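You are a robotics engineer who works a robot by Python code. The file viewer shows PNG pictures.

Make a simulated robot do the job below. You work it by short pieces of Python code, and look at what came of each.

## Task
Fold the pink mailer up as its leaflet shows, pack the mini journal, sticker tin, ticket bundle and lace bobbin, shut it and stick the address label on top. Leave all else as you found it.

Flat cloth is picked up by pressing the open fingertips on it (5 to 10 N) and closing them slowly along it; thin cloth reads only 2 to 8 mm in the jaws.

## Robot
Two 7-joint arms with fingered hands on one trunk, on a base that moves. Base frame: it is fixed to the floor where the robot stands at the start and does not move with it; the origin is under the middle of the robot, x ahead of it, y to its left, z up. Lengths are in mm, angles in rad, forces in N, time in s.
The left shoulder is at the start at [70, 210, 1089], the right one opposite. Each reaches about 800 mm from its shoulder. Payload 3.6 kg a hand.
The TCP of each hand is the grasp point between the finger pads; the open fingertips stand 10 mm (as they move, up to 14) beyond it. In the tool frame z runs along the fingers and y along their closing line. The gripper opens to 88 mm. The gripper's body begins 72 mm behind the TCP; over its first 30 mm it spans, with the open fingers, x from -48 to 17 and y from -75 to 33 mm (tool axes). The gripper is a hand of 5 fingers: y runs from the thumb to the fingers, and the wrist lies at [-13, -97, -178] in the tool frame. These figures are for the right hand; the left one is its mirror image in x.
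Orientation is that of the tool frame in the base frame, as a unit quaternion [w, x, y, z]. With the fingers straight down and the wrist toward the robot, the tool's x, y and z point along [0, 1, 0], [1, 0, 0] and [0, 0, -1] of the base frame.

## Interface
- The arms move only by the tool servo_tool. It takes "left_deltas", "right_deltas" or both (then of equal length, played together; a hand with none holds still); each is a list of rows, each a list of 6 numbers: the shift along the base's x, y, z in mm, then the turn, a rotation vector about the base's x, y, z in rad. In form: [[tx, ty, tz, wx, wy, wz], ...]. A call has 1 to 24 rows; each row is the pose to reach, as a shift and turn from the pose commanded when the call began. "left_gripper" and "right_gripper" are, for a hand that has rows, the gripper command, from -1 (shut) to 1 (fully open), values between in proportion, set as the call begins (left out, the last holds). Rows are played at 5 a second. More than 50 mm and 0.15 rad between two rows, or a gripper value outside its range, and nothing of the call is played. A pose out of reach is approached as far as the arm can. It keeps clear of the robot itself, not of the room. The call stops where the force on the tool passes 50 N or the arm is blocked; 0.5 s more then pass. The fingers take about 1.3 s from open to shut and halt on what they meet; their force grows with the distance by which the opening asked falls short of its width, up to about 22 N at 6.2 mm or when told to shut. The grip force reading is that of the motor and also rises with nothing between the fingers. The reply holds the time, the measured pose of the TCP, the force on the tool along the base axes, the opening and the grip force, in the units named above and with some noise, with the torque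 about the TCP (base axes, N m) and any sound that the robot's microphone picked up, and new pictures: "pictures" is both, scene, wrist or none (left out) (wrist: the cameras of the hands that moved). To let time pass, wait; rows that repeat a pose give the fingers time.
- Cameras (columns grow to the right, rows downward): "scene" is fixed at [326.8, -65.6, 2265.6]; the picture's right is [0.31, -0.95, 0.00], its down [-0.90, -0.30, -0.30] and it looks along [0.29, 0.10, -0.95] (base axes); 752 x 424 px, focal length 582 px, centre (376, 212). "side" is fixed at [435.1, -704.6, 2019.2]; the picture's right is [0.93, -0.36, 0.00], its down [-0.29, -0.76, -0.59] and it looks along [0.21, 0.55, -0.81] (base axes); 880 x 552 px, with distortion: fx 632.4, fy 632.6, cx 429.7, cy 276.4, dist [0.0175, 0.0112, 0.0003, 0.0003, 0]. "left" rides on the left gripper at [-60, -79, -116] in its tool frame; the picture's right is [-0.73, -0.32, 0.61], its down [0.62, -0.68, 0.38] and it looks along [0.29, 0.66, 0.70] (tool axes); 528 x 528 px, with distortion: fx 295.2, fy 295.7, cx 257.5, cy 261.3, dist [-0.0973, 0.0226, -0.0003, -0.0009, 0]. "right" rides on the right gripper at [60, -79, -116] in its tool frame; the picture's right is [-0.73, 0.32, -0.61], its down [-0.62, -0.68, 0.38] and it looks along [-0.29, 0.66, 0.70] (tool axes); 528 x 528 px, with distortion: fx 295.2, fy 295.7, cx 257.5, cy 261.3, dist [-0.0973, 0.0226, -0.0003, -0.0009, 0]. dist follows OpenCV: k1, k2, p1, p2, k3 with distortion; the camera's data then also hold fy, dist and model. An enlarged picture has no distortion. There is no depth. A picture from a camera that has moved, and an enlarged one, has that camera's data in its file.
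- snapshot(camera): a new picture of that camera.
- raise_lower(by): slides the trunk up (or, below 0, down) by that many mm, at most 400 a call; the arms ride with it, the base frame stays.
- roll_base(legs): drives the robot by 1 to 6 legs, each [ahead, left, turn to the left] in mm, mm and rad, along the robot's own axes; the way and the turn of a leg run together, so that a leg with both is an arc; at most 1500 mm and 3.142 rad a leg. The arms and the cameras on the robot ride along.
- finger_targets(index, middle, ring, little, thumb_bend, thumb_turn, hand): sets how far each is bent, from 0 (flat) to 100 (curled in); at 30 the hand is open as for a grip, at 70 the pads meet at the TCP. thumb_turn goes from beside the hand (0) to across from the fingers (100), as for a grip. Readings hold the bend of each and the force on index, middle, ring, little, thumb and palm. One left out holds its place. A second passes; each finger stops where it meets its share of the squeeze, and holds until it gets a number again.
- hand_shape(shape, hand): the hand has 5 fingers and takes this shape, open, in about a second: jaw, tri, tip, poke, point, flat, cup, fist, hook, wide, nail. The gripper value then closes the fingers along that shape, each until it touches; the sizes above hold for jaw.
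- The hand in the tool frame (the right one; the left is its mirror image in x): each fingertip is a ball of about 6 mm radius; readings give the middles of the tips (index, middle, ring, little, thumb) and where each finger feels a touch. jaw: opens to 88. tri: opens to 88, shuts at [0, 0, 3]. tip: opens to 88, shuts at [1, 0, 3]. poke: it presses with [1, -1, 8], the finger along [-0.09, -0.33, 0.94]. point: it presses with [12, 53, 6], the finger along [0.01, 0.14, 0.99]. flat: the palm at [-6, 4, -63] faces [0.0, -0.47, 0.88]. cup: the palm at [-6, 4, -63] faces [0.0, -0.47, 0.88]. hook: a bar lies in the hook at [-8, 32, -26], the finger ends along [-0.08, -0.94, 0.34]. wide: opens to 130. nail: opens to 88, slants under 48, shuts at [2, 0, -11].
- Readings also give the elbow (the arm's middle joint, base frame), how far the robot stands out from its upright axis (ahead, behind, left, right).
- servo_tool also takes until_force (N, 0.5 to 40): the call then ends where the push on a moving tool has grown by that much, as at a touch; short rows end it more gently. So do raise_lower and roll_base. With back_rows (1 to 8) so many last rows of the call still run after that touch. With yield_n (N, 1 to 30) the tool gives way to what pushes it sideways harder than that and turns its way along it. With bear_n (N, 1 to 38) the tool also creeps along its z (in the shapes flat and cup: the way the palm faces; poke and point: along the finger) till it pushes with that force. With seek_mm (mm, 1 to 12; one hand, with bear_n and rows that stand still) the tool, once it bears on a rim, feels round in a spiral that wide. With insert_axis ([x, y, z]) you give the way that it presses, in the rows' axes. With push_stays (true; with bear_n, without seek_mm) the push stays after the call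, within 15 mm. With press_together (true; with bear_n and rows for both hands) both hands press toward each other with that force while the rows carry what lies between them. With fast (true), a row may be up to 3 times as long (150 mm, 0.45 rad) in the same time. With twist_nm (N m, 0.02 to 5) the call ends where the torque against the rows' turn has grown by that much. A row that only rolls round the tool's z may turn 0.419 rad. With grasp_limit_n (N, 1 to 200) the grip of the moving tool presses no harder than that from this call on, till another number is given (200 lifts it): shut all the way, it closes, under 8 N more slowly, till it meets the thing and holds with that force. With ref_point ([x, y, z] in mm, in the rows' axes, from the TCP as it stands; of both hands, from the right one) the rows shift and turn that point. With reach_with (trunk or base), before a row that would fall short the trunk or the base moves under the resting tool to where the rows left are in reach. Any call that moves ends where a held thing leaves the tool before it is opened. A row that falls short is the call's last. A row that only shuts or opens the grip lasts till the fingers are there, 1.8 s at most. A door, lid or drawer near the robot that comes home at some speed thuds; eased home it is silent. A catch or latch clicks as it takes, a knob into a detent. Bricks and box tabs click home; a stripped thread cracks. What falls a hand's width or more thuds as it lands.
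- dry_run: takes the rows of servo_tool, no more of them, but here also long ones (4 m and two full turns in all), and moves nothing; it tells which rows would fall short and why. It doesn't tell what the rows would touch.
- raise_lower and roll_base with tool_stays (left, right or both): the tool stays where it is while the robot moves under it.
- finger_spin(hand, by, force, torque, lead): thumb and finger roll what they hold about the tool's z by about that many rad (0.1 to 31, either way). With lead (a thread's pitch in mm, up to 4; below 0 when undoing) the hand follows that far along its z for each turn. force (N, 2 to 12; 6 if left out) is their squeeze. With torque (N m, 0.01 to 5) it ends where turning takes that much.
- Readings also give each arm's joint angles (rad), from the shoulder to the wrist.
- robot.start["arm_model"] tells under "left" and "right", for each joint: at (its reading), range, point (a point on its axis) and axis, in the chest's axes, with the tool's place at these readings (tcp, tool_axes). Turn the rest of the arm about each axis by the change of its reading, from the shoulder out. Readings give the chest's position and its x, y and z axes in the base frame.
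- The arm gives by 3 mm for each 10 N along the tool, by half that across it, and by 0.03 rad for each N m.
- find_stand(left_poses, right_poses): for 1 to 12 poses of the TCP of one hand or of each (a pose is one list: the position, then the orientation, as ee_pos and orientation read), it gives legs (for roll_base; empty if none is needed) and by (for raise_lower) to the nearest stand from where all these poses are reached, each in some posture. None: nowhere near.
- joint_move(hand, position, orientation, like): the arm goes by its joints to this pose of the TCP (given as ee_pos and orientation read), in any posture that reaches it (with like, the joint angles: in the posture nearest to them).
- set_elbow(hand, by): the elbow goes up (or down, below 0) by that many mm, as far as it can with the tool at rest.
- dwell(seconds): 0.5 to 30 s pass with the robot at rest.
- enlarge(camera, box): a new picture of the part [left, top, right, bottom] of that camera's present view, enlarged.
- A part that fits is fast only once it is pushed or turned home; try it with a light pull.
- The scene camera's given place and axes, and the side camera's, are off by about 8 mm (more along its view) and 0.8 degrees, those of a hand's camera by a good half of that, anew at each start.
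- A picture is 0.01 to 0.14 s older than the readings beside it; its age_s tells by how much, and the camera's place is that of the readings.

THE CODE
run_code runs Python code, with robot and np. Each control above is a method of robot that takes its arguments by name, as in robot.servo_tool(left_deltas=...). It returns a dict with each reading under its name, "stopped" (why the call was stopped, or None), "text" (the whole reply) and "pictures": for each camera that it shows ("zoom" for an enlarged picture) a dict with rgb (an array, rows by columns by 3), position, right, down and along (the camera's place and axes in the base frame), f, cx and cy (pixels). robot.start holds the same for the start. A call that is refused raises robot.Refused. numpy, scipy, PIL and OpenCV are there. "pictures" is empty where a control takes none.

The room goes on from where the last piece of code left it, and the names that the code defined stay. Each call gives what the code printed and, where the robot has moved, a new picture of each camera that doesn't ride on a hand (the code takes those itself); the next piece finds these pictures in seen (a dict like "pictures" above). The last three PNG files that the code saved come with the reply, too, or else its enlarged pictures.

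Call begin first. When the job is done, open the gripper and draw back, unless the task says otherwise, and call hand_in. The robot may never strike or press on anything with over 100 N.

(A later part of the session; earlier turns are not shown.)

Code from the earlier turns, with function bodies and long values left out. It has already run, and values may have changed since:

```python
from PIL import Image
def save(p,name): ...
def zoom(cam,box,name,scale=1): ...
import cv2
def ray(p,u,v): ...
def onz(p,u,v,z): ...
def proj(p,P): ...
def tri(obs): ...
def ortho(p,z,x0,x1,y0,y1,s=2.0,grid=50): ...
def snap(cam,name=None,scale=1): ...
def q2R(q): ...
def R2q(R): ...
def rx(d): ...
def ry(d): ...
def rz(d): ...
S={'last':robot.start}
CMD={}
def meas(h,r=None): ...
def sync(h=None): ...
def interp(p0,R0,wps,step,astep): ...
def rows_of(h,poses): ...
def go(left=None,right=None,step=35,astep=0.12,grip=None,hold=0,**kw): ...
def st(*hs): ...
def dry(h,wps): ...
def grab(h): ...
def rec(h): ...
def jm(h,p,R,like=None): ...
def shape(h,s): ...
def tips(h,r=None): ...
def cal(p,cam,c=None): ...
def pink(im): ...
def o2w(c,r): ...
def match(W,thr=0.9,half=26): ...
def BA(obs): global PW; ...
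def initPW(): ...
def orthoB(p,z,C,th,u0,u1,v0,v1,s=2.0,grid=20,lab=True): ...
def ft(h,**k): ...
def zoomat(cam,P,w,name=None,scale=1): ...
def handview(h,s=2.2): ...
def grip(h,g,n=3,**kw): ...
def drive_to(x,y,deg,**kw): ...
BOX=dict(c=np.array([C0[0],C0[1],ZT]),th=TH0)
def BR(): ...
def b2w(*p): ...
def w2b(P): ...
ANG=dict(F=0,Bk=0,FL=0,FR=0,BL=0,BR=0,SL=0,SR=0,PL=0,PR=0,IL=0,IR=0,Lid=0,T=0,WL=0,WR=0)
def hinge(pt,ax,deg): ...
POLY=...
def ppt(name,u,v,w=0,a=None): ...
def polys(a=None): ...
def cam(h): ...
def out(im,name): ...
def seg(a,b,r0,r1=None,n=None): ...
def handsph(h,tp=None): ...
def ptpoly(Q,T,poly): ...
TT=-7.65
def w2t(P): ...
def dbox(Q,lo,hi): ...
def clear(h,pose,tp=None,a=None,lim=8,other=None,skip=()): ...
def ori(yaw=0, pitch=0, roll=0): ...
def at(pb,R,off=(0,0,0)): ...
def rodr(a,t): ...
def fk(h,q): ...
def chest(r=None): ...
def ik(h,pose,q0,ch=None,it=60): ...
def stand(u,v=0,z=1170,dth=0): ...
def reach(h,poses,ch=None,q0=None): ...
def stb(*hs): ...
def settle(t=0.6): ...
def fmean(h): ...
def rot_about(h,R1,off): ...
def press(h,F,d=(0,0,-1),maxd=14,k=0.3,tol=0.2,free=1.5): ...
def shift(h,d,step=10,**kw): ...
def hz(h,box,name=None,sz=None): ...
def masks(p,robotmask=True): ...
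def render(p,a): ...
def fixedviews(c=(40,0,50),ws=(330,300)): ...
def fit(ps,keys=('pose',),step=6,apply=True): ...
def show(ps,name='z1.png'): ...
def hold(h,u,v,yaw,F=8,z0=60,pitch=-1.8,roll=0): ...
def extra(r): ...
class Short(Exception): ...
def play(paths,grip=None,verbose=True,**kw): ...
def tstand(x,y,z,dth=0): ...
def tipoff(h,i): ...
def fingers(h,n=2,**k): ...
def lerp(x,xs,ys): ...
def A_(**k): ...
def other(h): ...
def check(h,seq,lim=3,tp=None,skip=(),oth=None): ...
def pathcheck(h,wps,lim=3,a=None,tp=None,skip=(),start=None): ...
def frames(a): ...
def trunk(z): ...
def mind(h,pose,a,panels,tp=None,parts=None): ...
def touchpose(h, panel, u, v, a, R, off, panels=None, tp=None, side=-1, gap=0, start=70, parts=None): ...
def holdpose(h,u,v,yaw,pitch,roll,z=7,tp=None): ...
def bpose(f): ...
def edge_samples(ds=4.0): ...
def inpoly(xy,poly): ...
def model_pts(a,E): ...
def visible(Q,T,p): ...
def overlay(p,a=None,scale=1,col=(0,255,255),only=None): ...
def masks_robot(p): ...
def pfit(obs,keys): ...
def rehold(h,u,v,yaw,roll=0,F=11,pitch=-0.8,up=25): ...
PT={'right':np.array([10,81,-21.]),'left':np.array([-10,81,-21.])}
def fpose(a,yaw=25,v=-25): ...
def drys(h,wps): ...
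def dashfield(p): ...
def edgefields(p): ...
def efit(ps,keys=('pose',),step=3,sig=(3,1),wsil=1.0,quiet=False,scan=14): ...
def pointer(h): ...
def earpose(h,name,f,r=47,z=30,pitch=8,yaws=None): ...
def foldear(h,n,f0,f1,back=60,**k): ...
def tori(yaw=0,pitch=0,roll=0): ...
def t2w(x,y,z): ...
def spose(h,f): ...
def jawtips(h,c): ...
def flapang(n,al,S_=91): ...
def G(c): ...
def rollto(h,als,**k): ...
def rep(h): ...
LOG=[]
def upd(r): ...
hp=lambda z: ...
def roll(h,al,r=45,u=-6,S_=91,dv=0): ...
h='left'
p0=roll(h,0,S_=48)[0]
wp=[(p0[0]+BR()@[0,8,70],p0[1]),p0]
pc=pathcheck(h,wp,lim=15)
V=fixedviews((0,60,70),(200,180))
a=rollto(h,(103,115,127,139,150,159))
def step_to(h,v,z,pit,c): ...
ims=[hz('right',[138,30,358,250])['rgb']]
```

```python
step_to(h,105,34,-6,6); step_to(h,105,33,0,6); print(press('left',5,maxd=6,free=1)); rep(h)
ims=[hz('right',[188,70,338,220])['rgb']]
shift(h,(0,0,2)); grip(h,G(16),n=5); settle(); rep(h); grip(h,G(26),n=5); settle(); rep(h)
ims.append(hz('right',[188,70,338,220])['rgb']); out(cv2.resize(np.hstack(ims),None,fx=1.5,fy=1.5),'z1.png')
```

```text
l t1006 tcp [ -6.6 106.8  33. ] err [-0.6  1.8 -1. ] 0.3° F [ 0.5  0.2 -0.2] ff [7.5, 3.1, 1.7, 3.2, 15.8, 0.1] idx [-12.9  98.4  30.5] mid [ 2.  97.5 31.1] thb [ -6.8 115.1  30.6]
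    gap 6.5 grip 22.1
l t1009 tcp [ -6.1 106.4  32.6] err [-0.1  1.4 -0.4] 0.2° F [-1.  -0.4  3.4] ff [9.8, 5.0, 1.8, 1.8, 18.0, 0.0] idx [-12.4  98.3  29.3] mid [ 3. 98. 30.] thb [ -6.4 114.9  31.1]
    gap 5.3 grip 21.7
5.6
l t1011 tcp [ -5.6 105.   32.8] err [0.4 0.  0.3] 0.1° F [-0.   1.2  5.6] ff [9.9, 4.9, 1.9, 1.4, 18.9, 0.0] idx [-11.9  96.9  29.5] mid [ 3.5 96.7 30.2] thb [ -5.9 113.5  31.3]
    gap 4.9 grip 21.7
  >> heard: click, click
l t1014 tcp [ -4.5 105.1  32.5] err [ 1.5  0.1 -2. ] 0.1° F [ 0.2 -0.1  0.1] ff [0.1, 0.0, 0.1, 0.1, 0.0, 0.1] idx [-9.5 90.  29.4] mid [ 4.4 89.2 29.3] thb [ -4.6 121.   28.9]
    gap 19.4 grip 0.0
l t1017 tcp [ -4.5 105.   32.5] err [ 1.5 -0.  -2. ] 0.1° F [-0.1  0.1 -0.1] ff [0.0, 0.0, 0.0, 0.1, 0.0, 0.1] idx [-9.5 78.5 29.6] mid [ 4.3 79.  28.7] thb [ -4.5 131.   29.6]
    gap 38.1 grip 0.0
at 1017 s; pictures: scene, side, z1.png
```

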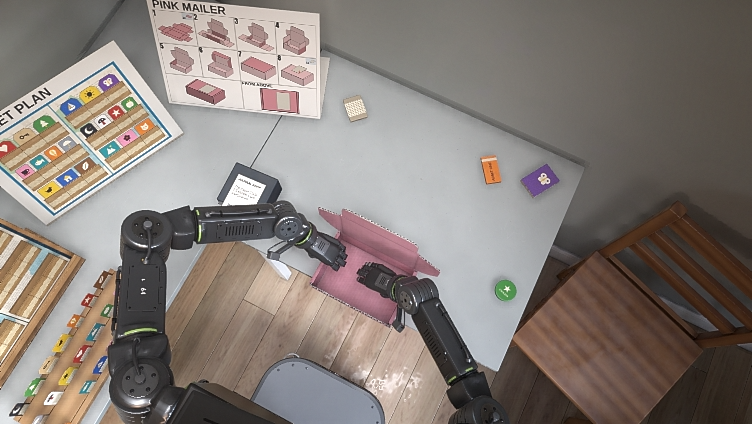

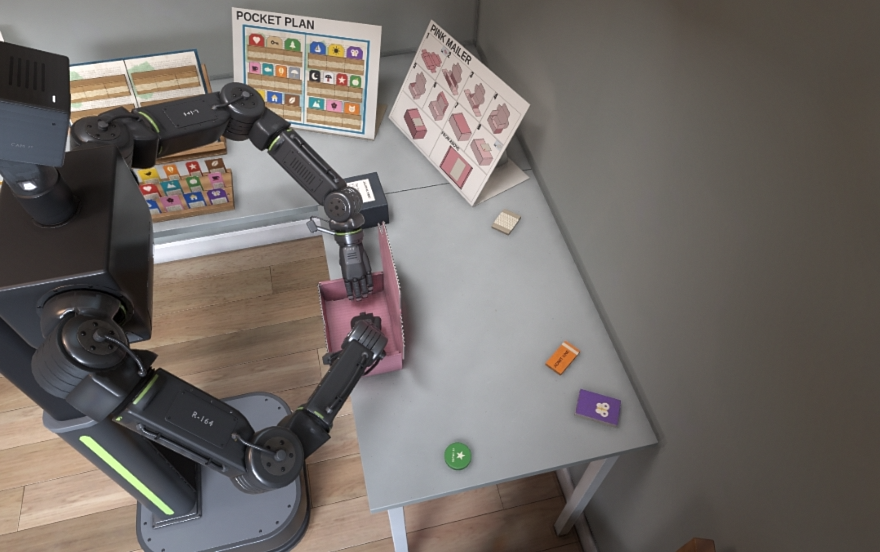

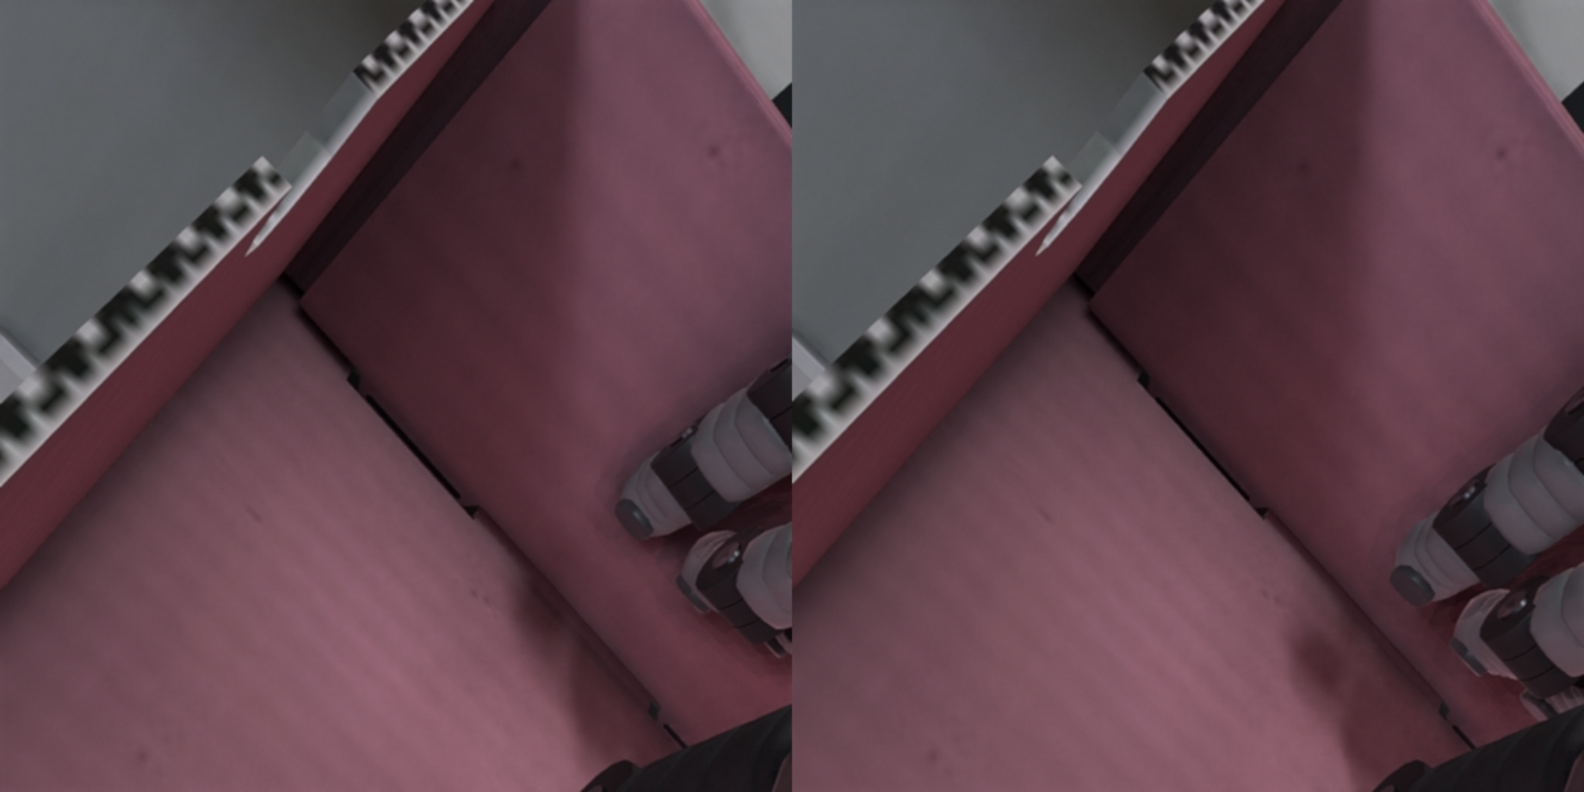

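```python
import inspect
for k in ('SL','PL','IL','FL','BL'): ANG[k]=90
ANG['F']=88
shift('left',(0,0,100),step=14); stb()
shift('right',(0,0,125),step=16); stb()
V=fixedviews(); out(V[0]['rgb'],'a.png'); out(V[1]['rgb'],'b.png')
```

```text
l t1021 tcp [ -5.6 106.9 133.7] err [ 0.4  1.9 -0.8] 0.3° F [-0.2  0.3  0.4] ff [0.0, 0.1, 0.0, 0.1, 0.0, 0.0] idx [-10.6  80.5 130.8] mid [  3.2  80.9 130. ] thb [ -5.6 133.  130.8]
r t1021 tcp [ -3.2 -35.5   9.7] err [-1.3  0.8  5.4] 0.5° F [ 0.4 -1.5 14. ] ff [0.0, 5.8, 0.1, 0.1, 8.0, 0.0] idx [-6.5 13.4  8.6] mid [ 7.4 14.3  7.4] thb [ -5.6 -84.4   7.4]
l t1023 tcp [ -4.6 107.5 132.3] err [ 1.4  2.5 -2.2] 0.1° F [ 0.3 -0.1 -1.2] ff [0.1, 0.0, 0.0, 0.1, 0.0, 0.0] idx [ -9.6  81.  129.5] mid [  4.2  81.5 128.6] thb [ -4.5 133.5 129.3]
r t1023 tcp [ -1.4 -36.  129.1] err [ 0.5  0.3 -0.2] 0.4° F [ 0.9  0.2 -1.1] ff [0.0, 0.0, 0.0, 0.0, 0.0, 0.0] idx [ -4.6  12.9 128. ] mid [  9.2  13.8 127.9] thb [ -3.  -85.8 126.6]
at 1024 s; pictures: scene, side, a.png, b.png
```

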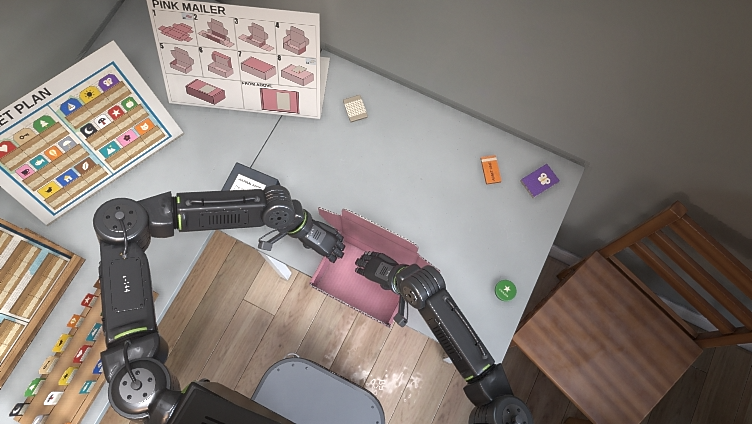

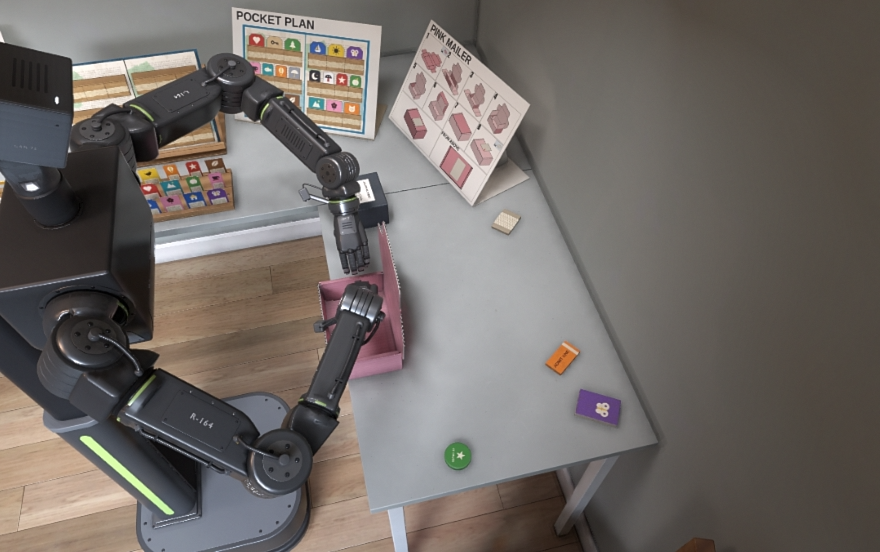

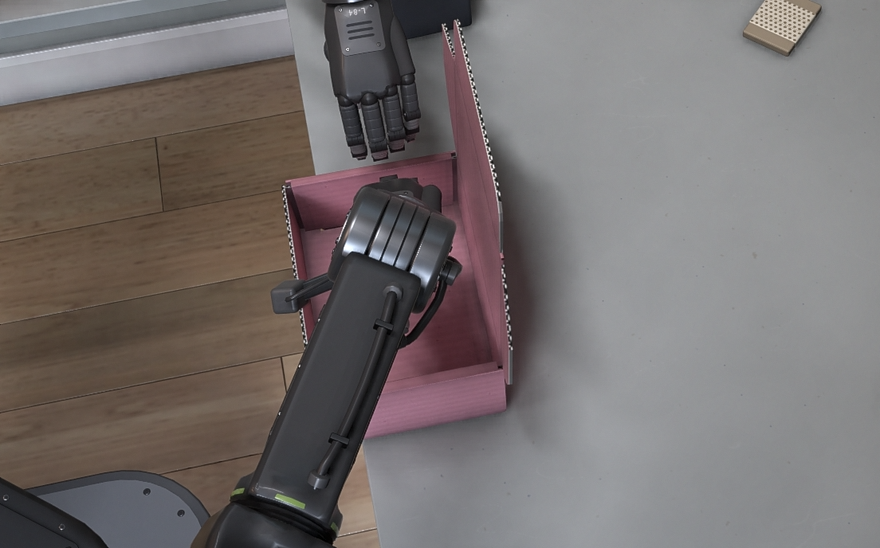

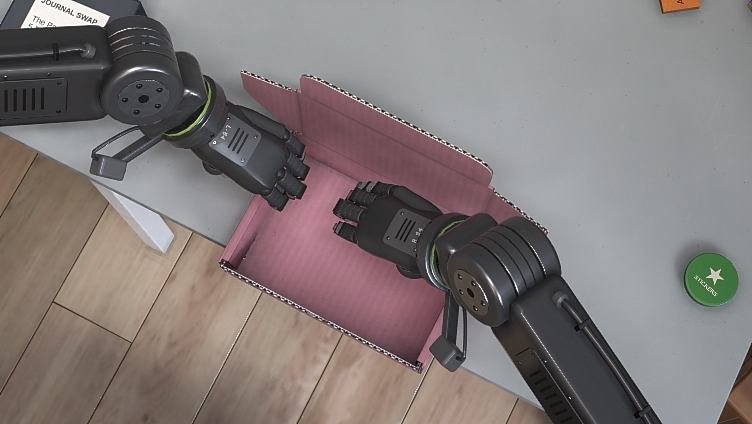

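```python
HL=cam('left'); HR=cam('right')
efit(V+[HL,HR],keys=('pose','Lid','WL','WR','T'))
show(V,'z1.png')
out(np.hstack([overlay(HL),overlay(HR)]),'z2.png')
p=robot.enlarge(camera='scene',box=[150,0,340,120])['pictures']['zoom']
Image.fromarray(p['rgb']).resize((1200,int(1200*p['rgb'].shape[0]/p['rgb'].shape[1])),Image.LANCZOS).save('z3.png')
print({k:np.round(v,1).tolist() for k,v in POLY.items() if k in('WL','T','Lid','F')})
```

```text
efit 258 table xy [ 44.  388.4] th-TT -0.8 {'Lid': 0.0, 'WL': -2.2, 'WR': -8.8, 'T': -3.5}
{'F': [[-71.5, 105.5], [-141.0, 105.5], [-141.0, 10.0], [-133.0, 7.0], [-130.0, 0.0], [-133.0, -7.0], [-141.0, -10.0], [-141.0, -105.5], [-71.5, -105.5]], 'Lid': [[141.5, 97.0], [281.0, 97.0], [281.0, -97.0], [141.5, -97.0]], 'T': [[281, 93], [325, 93], [339, 87], [345, 73], [345, -73], [339, -87], [325, -93], [281, -93]], 'WL': [[144, 97], [146, 108], [152, 119], [163, 131], [180, 144], [203, 157], [254, 157], [274, 97]]}
at 1028 s; pictures: z1.png, z2.png, z3.png
```

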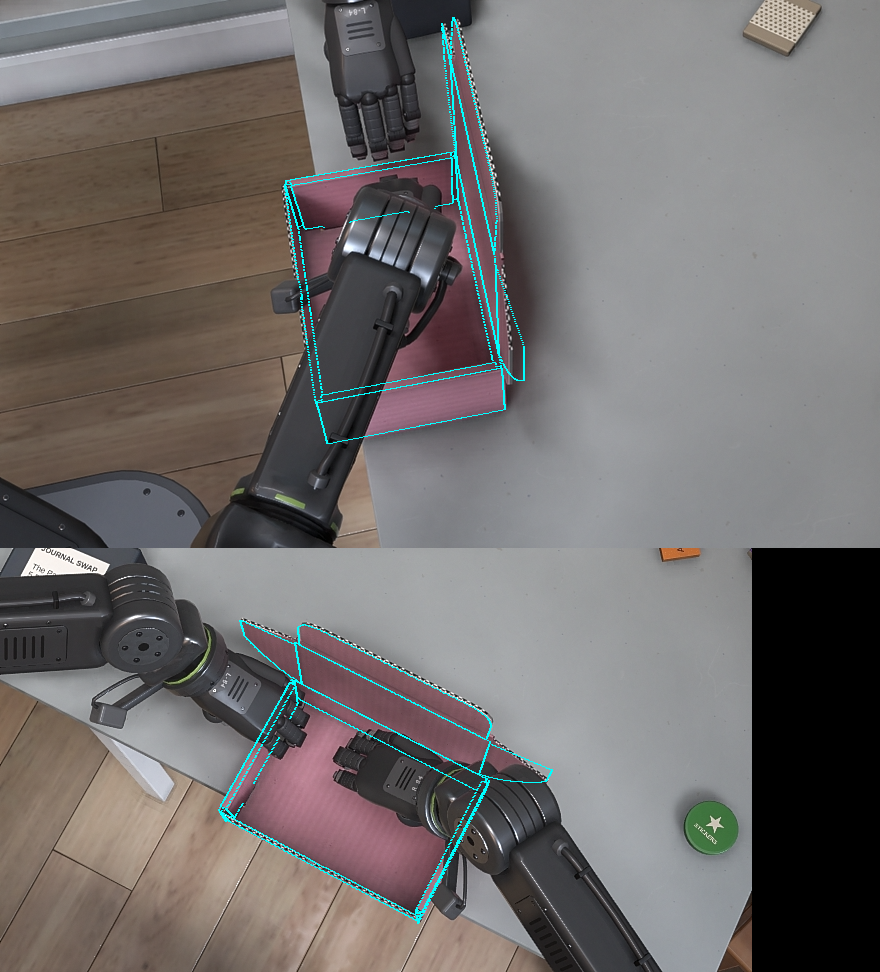

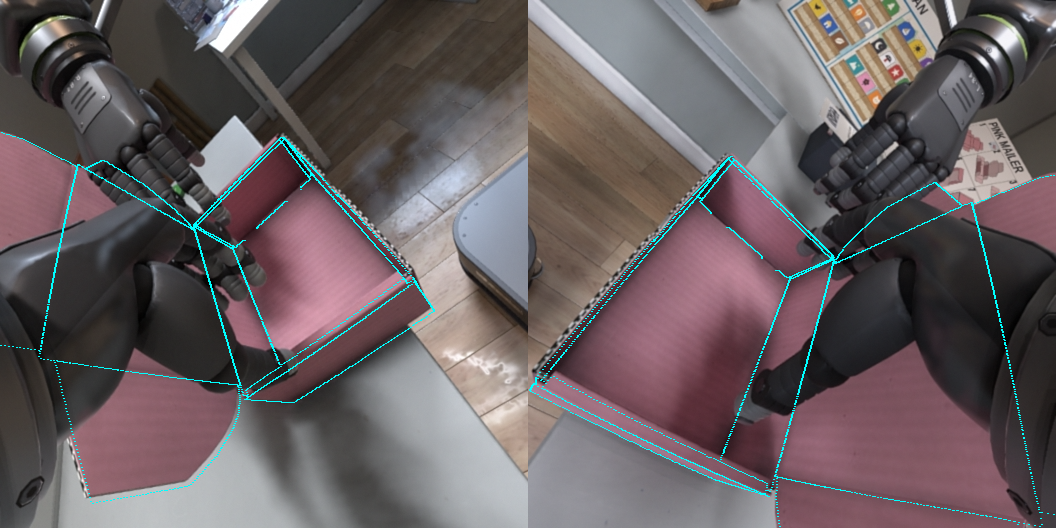

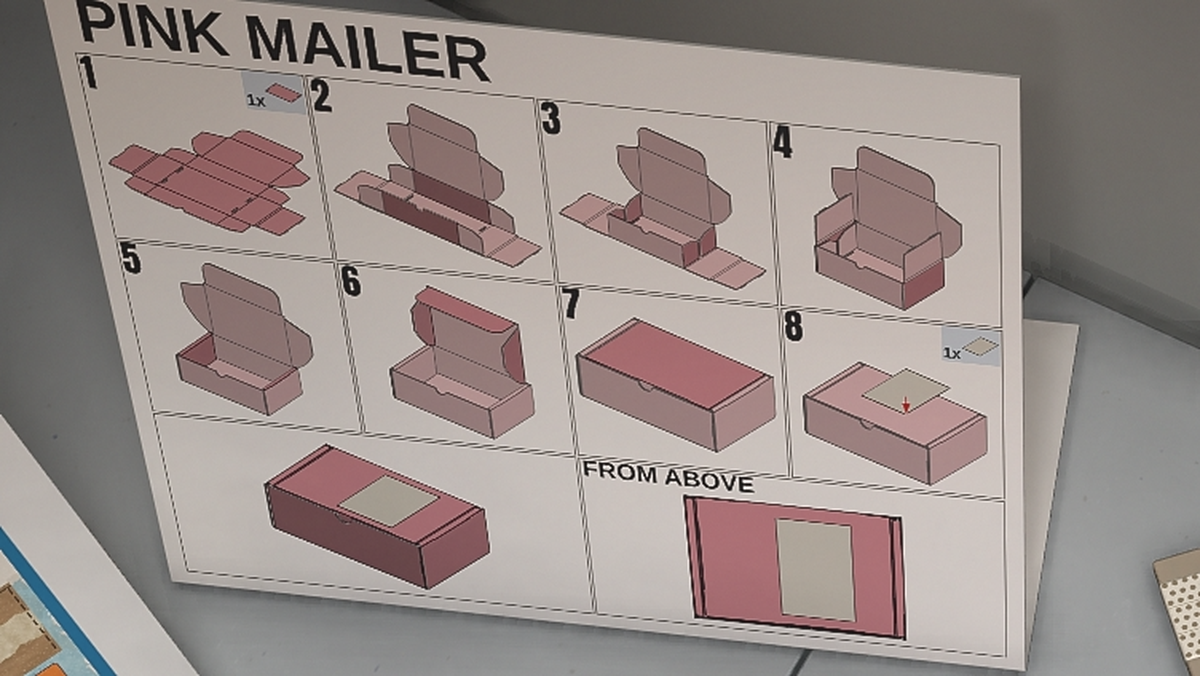

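```python
ANG.update(WR=3,WL=-1,T=-2,Lid=-1)
R=ori(-90,0)
go(left=at((0,105,100),R)); 
print(pathcheck('left',[at((0,105,52),R)]))
go(left=at((0,105,52),R),step=12); stb('left')
grip('left',-1,n=4,grasp_limit_n=10); rep('left')
d=(t2w(143,381,0)-BOX['c']); d[2]=0; print(d, drys('left',[(CMD['left'][0]+d,R)]))
go(left=(CMD['left'][0]+d+[0,0,0.5],R),step=10); rep('left')
BOX['c']=BOX['c']+d
grip('left',G(26),n=4,grasp_limit_n=200); rep('left')
shift('left',(0,0,70),step=14); stb()
```

```text
{}
l t1033 tcp [  0.2 105.5  52.2] err [0.2 0.5 0.2] 0.2° F [0.3 0.9 0.7] ff [0.0, 0.0, 0.1, 0.0, 0.0, 0.0] idx [-4.8 79.1 49.4] mid [ 9.  79.5 48.5] thb [  0.3 131.5  49.2]
l t1036 tcp [  0.4 105.5  52.4] err [0.4 0.5 0.4] 0.2° F [0.1 0.1 0.2] ff [5.4, 3.8, 0.7, 0.9, 10.7, 0.0] idx [-4.3 96.5 49.8] mid [ 8.8 98.3 50.6] thb [  0.1 115.8  48.8]
    gap 2.6 grip 9.7
[ 97.17 -20.56   0.  ] every row is in reach
l t1039 tcp [100.3  99.9  50.8] err [ 1.2  1.  -1.7] 0.2° F [-1.3  1.   2.1] ff [5.7, 4.0, 1.0, 0.5, 11.5, 0.0] idx [95.6 90.9 48.2] mid [108.7  92.7  49. ] thb [100.  110.2  47.2]
    gap 2.4 grip 9.7
l t1041 tcp [  2.  107.3  51.1] err [ 2.   2.3 -1.4] 0.2° F [-0.3 -0.1  0.8] ff [0.0, 0.0, 0.0, 0.0, 0.0, 0.0] idx [-3.7 82.1 46.8] mid [11.5 81.2 48.4] thb [  2.5 134.1  48.9]
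    gap 38.3 grip 0.1
l t1042 tcp [ -0.2 106.4 120. ] err [-0.2  1.4 -2.5] 0.3° F [ 1.2 -0.1  0.1] ff [0.1, 0.0, 0.0, 0.0, 0.1, 0.0] idx [ -5.8  81.2 115.7] mid [  9.4  80.2 117.3] thb [  0.3 133.2 117.8]
r t1042 tcp [-97.8 -32.5 128.8] err [ 0.7 -0.  -0.5] 0.1° F [ 0.3 -0.6  0.2] ff [0.0, 0.1, 0.0, 0.0, 0.1, 0.1] idx [-101.1   16.4  127.8] mid [-87.4  17.4 127.6] thb [-99.4 -82.3 126.3]
at 1042 s; pictures: scene, side
```

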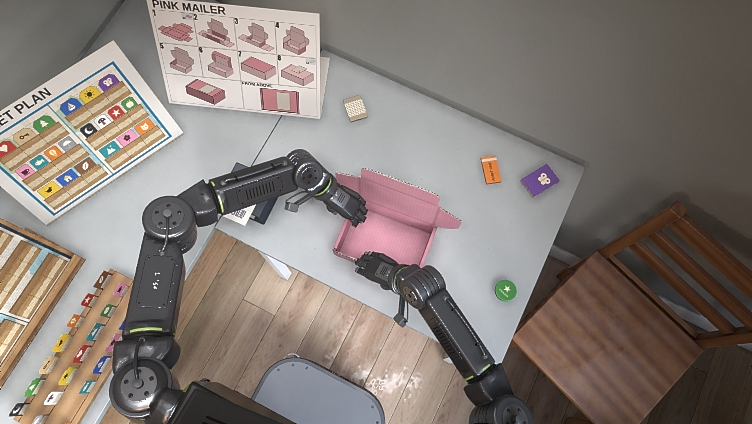

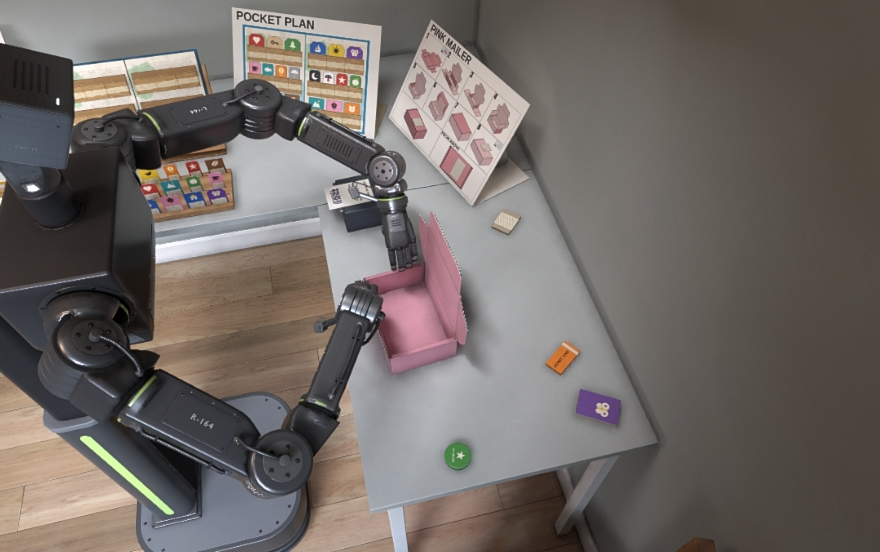

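```python
V=fixedviews(); HL=cam('left'); HR=cam('right')
efit(V+[HL,HR],keys=('pose','Lid'))
show(V,'z1.png')
print(PT, S['last']['left_joint angles'],S['last']['right_joint angles'],w2t(chest()[0]))
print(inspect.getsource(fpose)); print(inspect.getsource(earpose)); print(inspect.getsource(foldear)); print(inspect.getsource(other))
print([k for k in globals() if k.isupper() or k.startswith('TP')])
```

```text
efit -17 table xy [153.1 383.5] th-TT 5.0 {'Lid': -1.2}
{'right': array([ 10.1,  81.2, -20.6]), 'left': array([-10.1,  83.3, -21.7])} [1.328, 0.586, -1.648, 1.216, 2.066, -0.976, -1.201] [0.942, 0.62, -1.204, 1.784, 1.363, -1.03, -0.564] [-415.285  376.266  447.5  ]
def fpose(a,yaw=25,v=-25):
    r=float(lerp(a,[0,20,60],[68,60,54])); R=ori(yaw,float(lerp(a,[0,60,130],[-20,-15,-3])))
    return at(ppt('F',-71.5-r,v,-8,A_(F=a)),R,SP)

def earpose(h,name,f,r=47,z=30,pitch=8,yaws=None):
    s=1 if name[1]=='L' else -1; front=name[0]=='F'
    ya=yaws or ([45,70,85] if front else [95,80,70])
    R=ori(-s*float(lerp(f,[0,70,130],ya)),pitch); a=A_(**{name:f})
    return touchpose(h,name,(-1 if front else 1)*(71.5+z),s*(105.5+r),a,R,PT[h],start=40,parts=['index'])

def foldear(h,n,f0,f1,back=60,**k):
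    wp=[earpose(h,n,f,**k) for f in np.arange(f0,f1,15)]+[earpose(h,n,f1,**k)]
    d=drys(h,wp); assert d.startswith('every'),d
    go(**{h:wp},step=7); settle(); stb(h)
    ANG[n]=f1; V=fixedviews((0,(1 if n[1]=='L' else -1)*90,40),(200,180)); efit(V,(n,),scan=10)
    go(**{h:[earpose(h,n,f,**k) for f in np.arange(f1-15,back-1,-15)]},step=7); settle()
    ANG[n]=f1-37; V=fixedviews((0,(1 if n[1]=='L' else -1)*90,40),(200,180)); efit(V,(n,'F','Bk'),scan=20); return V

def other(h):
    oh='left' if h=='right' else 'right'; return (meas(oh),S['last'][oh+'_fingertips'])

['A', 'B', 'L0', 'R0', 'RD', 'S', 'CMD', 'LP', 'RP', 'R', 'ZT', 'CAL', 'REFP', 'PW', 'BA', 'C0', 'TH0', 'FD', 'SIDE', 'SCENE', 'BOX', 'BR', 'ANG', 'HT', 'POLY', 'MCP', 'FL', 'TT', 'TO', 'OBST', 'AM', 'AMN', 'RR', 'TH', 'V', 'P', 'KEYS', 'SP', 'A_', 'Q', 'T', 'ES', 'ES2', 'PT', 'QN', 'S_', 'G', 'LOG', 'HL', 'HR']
at 1045 s; pictures: z1.png
```

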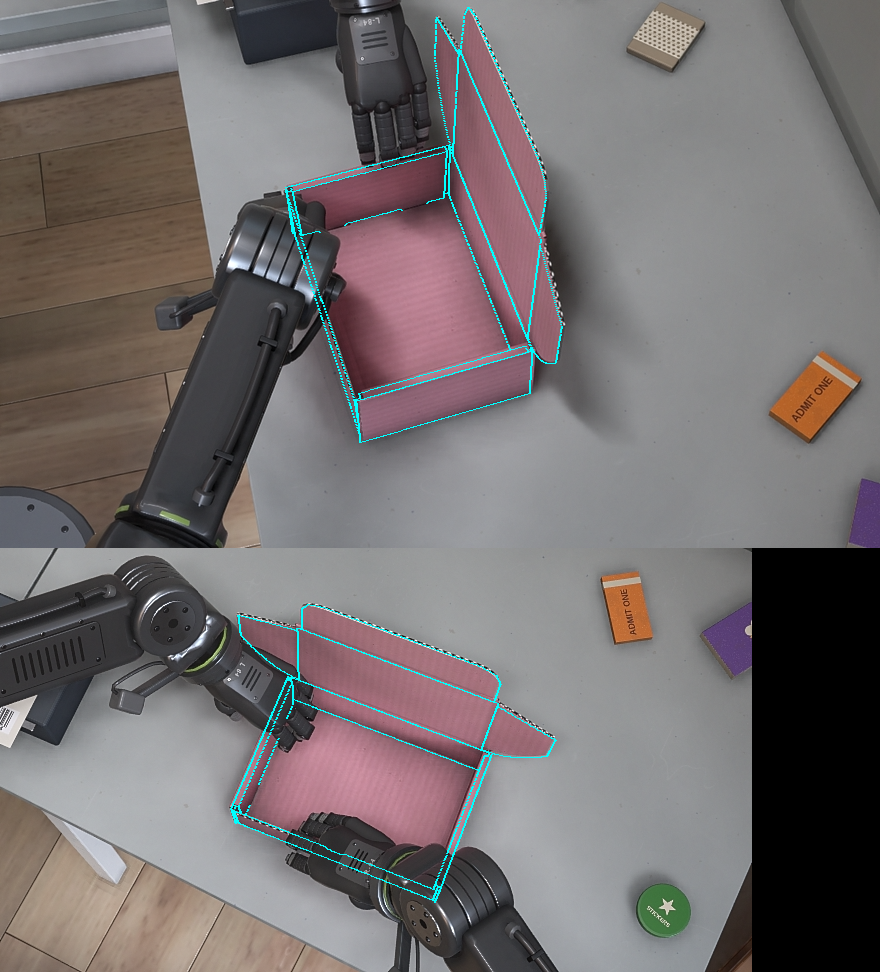

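```python
def wingpose(h,f,r=42,uz=190,yaw=88,pitch=0,lid=None,gap=0):
    s=1 if h=='left' else -1; n='WL' if s>0 else 'WR'
    a=A_(**{n:f}); 
    if lid is not None: a['Lid']=lid
    return touchpose(h,n,uz,s*(97+r),a,ori(-s*yaw,pitch),PT[h],start=40,parts=['index'],gap=gap,tp=PTP[h]),a
for t in LOG[::-1]:
    pass
import re
# fingertips of the pointer shape (from an earlier reading)
PTP={'right':[[10.1,81.2,-20.6],[-9,5,-22],[-22,3,-24],[-33,2,-32],[5,-20,-18]]}
PTP['left']=[[-x,y,z] for x,y,z in PTP['right']]; PTP['left'][0]=list(PT['left'])
def tuckpose(h,f,r=50,v=0,pitch=None,lid=0,yaw=0):
    a=A_(T=f,Lid=lid,WL=86,WR=86)
    if pitch is None: pitch=-float(lerp(f,[0,110],[0,70]))
    return at(ppt('T',281+r,v,0,a),ori(yaw,pitch),(0,0,3)),a
print(np.round(ppt('T',331,0,0,A_(T=90)),1),np.round(ppt('WL',190,139,0,A_(WL=90)),1),np.round(ppt('Lid',281,0,0,A_(Lid=20)),1))
for sx,sz in ((-416,1250),(-360,1250),(-320,1250),(-320,1180),(-360,1180)):
    ch=tstand(sx,378,sz)
    print(sx,sz)
    for h in ('left','right'):
        s=1 if h=='left' else -1
        print('  wing',h,reach(h,[wingpose(h,f)[0] for f in (0,40,80,120)],ch)[0],'hold',reach(h,[holdpose(h,-5,s*25,-s*y,-1.8,0,tp=jawtips(h,50)) for y in (88,60)],ch)[0])
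        print('  tuck',h,reach(h,[tuckpose(h,f,v=s*35)[0] for f in (0,30,60,90,110)],ch)[0])
```

```text
[ 28.2   0.  212.1] [ 32.7  97.  120.9] [ 27.3   0.  202.6]
-416 1250
  wing left [(12, 0.09), (0, 0.21), (0, 0.29), (0, 0.31)] hold [(0, 0.56), (0, 0.81)]
  tuck left [(0, 0.3), (0, 0.2), (0, 0.0), (90, 0.0), (0, 0.4)]
  wing right [(63, 0.03), (33, 0.04), (8, 0.05), (1, 0.04)] hold [(0, 0.35), (0, 0.71)]
  tuck right [(0, 0.28), (0, 0.28), (0, 0.15), (0, 0.36), (0, 0.5)]
-360 1250
  wing left [(0, 0.28), (0, 0.34), (0, 0.39), (0, 0.41)] hold [(0, 0.71), (0, 0.82)]
  tuck left [(0, 0.26), (0, 0.13), (10, 0.0), (136, 0.0), (0, 0.4)]
  wing right [(8, 0.04), (0, 0.17), (0, 0.25), (0, 0.28)] hold [(0, 0.46), (0, 0.72)]
  tuck right [(0, 0.29), (0, 0.2), (0, 0.0), (0, 0.01), (0, 0.42)]
-320 1250
  wing left [(0, 0.37), (0, 0.41), (0, 0.45), (0, 0.46)] hold [(0, 0.79), (0, 0.77)]
  tuck left [(0, 0.24), (0, 0.1), (29, 0.0), (149, 0.0), (236, 0.0)]
  wing right [(0, 0.18), (0, 0.27), (0, 0.32), (0, 0.35)] hold [(0, 0.5), (0, 0.7)]
  tuck right [(0, 0.28), (0, 0.15), (16, 0.0), (0, 0.38), (0, 0.53)]
-320 1180
  wing left [(0, 0.31), (0, 0.35), (0, 0.39), (0, 0.41)] hold [(0, 0.72), (0, 0.66)]
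  tuck left [(0, 0.24), (0, 0.15), (0, 0.0), (96, 0.0), (184, 0.0)]
  wing right [(0, 0.16), (0, 0.23), (0, 0.28), (0, 0.31)] hold [(0, 0.46), (0, 0.61)]
  tuck right [(0, 0.28), (0, 0.2), (0, 0.0), (102, 0.0), (185, 0.0)]
-360 1180
  wing left [(0, 0.24), (0, 0.3), (0, 0.34), (0, 0.36)] hold [(0, 0.66), (0, 0.71)]
  tuck left [(0, 0.26), (0, 0.18), (0, 0.0), (103, 0.0), (184, 0.0)]
  wing right [(0, 0.04), (0, 0.15), (0, 0.22), (0, 0.25)] hold [(0, 0.42), (0, 0.64)]
  tuck right [(0, 0.29), (0, 0.24), (0, 0.0), (83, 0.0), (0, 0.4)]
at 1045 s; pictures: none, as the robot has not moved
```

```python
shift('left',(-110,0,10),step=30)
p=t2w(-320,380,0); drive_to(p[0],p[1],TT)
print(w2t(chest()[0])); stb()
V=fixedviews(); efit(V,keys=('pose',))
print(pathcheck('right',[holdpose('right',-5,-25,80,-1.8,0,z=110),holdpose('right',-5,-25,80,-1.8,0,z=13)]))
```

```text
None [192.2, 70.9, -0.137] [524.0, 267.0, 488.0, 437.0]
[-316.964  378.171  447.3  ]
l t1050 tcp [-10.3  96.1 130.4] err [0. 0. 0.] 0.0° F [-0.   0.7  0. ] ff [0.0, 0.0, 0.0, 0.1, 0.1, 0.0] idx [-18.5  71.7 126.2] mid [ -3.5  69.2 127.7] thb [ -7.1 122.7 128.1]
r t1050 tcp [-13.5 -30.7 129.2] err [0. 0. 0.] 0.0° F [-0.1 -0.1  0.2] ff [0.0, 0.0, 0.1, 0.1, 0.1, 0.1] idx [-11.8  18.2 128.2] mid [  2.   17.8 128. ] thb [-20.3 -80.1 126.7]
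efit -217 table xy [154.3 384.4] th-TT 5.4 {}
{}
at 1051 s; pictures: scene, side, 1151_zoom.png, 1152_zoom.png
```

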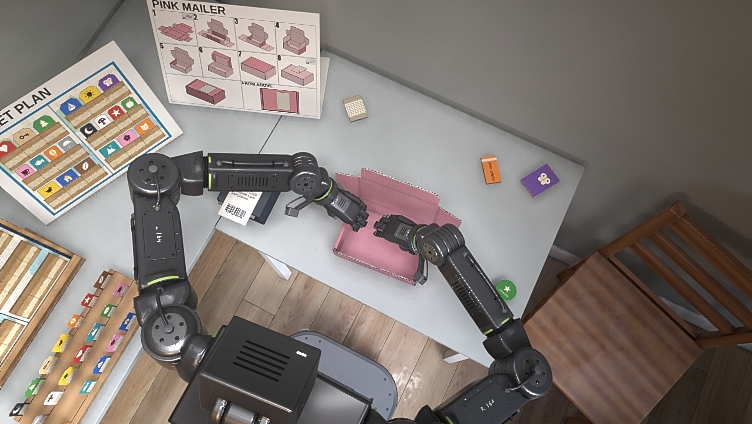

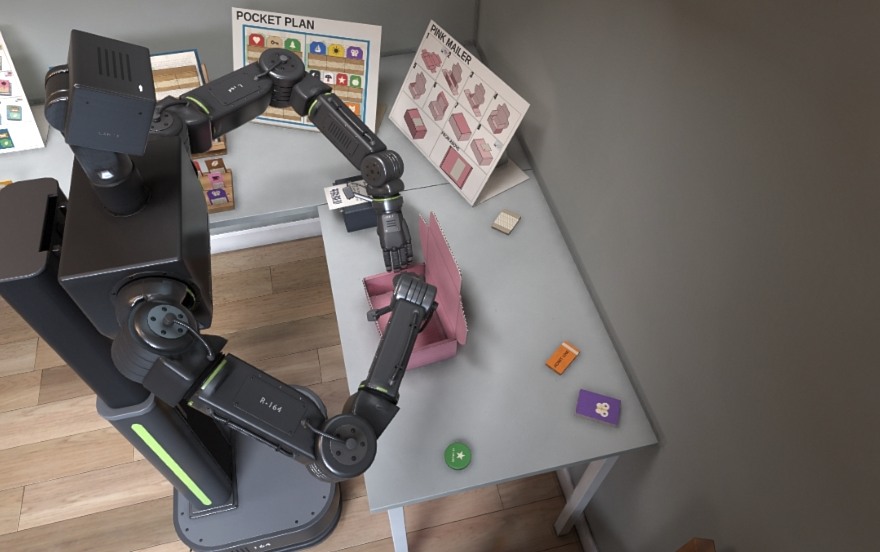

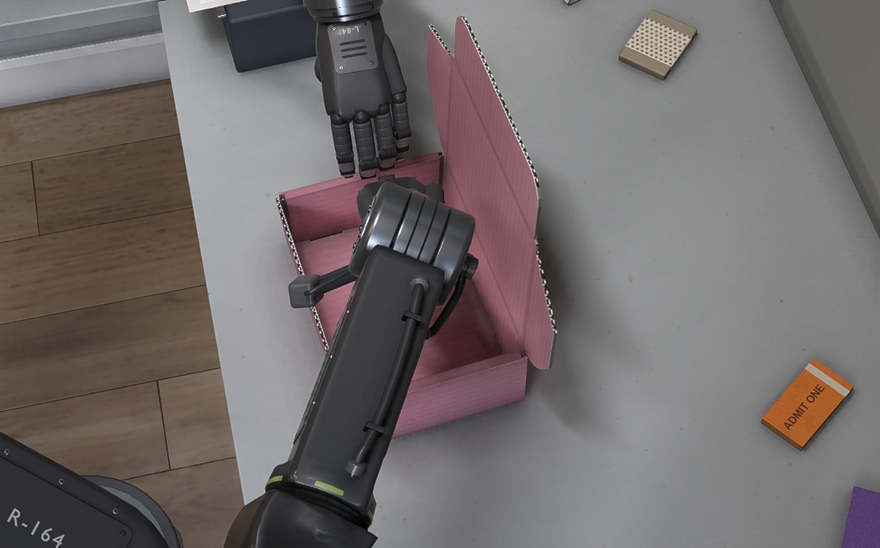

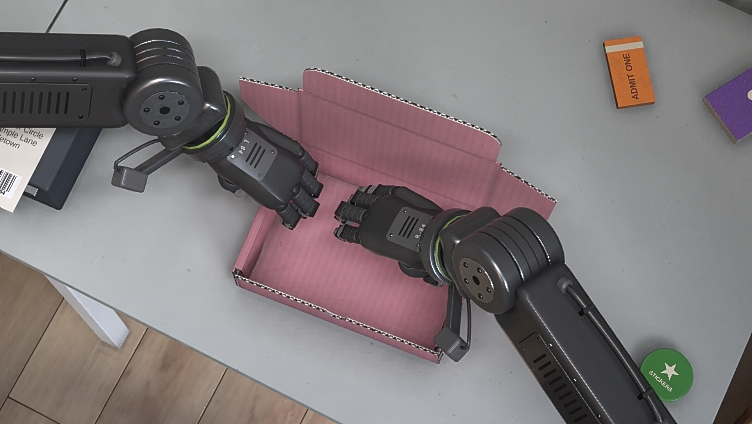

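```python
go(left=at((-10,240,140),ori(-88,0)))
hold('right',-12,-22,70,F=13,z0=110,pitch=-1.5,roll=-2)
pointer('left'); print(PT)
PTP['left']=[list(x) for x in S['last']['left_fingertips']]
PTP['right']=[[-x,y,z] for x,y,z in PTP['left']]
w0,a0=wingpose('left',-1,gap=12)
pre=(w0[0]+BR()@[0,55,15],w0[1]); pre0=(pre[0]+BR()@[-90,0,0],w0[1])
print(w2b(w0[0]),pathcheck('left',[pre0,pre,w0]),drys('left',[pre0,pre,w0]))
check('left',[(f,)+wingpose('left',f) for f in (0,30,60,90,120,130)],lim=6)
```

```text
r t1068 tcp [-12.9 -20.9   9.8] err [-0.9  1.1  5.9] 0.4° F [-1.1 -2.  13.2] ff [0.0, 6.1, 0.0, 0.0, 6.8, 0.0] idx [-0.6 26.6  8.9] mid [13.7 22.8  8.5] thb [-30.3 -67.6   8.7]
[[-10.1, 80.6, -22.1], [7.8, -5.6, -47.8], [21.2, -8.5, -52.9], [31.4, -8.4, -55.9], [-14.3, 25.1, -23.3]] [1.326, 1.203, -1.688, 1.813, 1.991, -0.869, -1.1]
{'right': array([ 10.1,  81.2, -20.6]), 'left': array([-10.1,  80.6, -22.1])}
[103.523 219.532  96.253] {} every row is in reach
0 ik 0 0.38 {'index-WL': 0.1}
30 ik 0 0.4 {'index-WL': 0.0}
60 ik 0 0.43 {'index-WL': 0.0}
90 ik 0 0.45 {'index-WL': -0.0}
120 ik 0 0.46 {'index-WL': 0.0}
130 ik 0 0.46 {'index-WL': 0.0}
at 1075 s; pictures: scene, side
```

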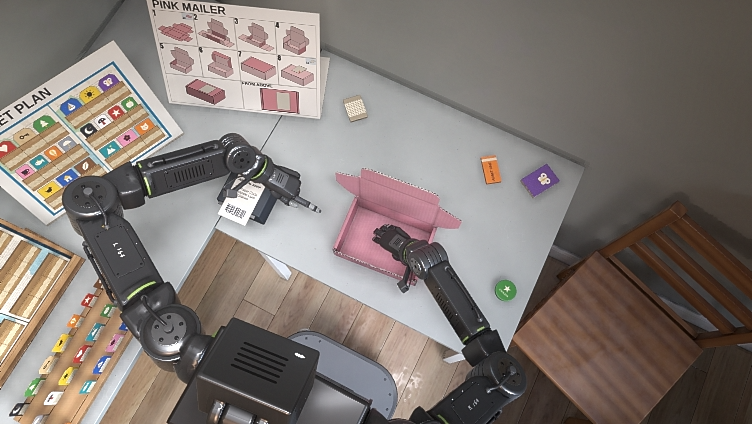

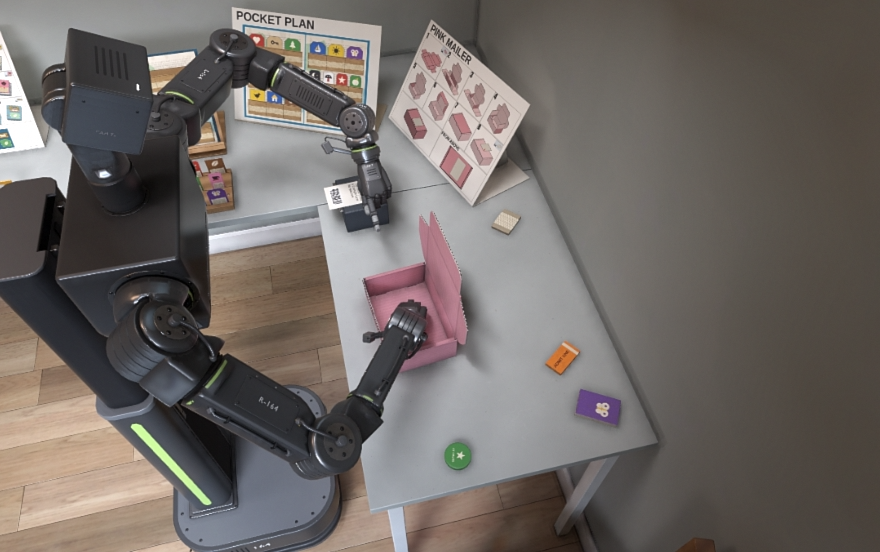

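```python
go(left=[pre0,pre,w0],step=25)
go(left=[wingpose('left',f,lid=l)[0] for f,l in ((0,0),(15,2),(30,5),(45,7),(60,7))],step=7); settle(); stb()
ANG.update(WL=58,Lid=7)
V=fixedviews((60,40,130),(300,280)); efit(V,('Lid','WL','pose'),scan=14); show(V)
```

```text
l t1083 tcp [ 40.8 205.9  93.9] err [-1.4  1.1  0.5] 0.2° F [2.2 1.5 0.1] ff [2.3, 0.0, 0.1, 0.0, 0.0, 0.0] idx [ 29.7 126.  111.7] mid [ 48.3 211.8 141.7] thb [ 27.4 180.2 117.2]
r t1083 tcp [-12.7 -20.5  10.8] err [-0.7  1.5  6.9] 0.3° F [-2.6 -0.  12.5] ff [0.0, 6.1, 0.1, 0.1, 6.6, 0.1] idx [-0.6 27.   9.9] mid [13.2 23.8  9.1] thb [-29.7 -66.    8.5]
efit -87 table xy [153.6 385.6] th-TT 5.1 {'Lid': 9.0, 'WL': 64.2}
at 1083 s; pictures: scene, side, z1.png
```

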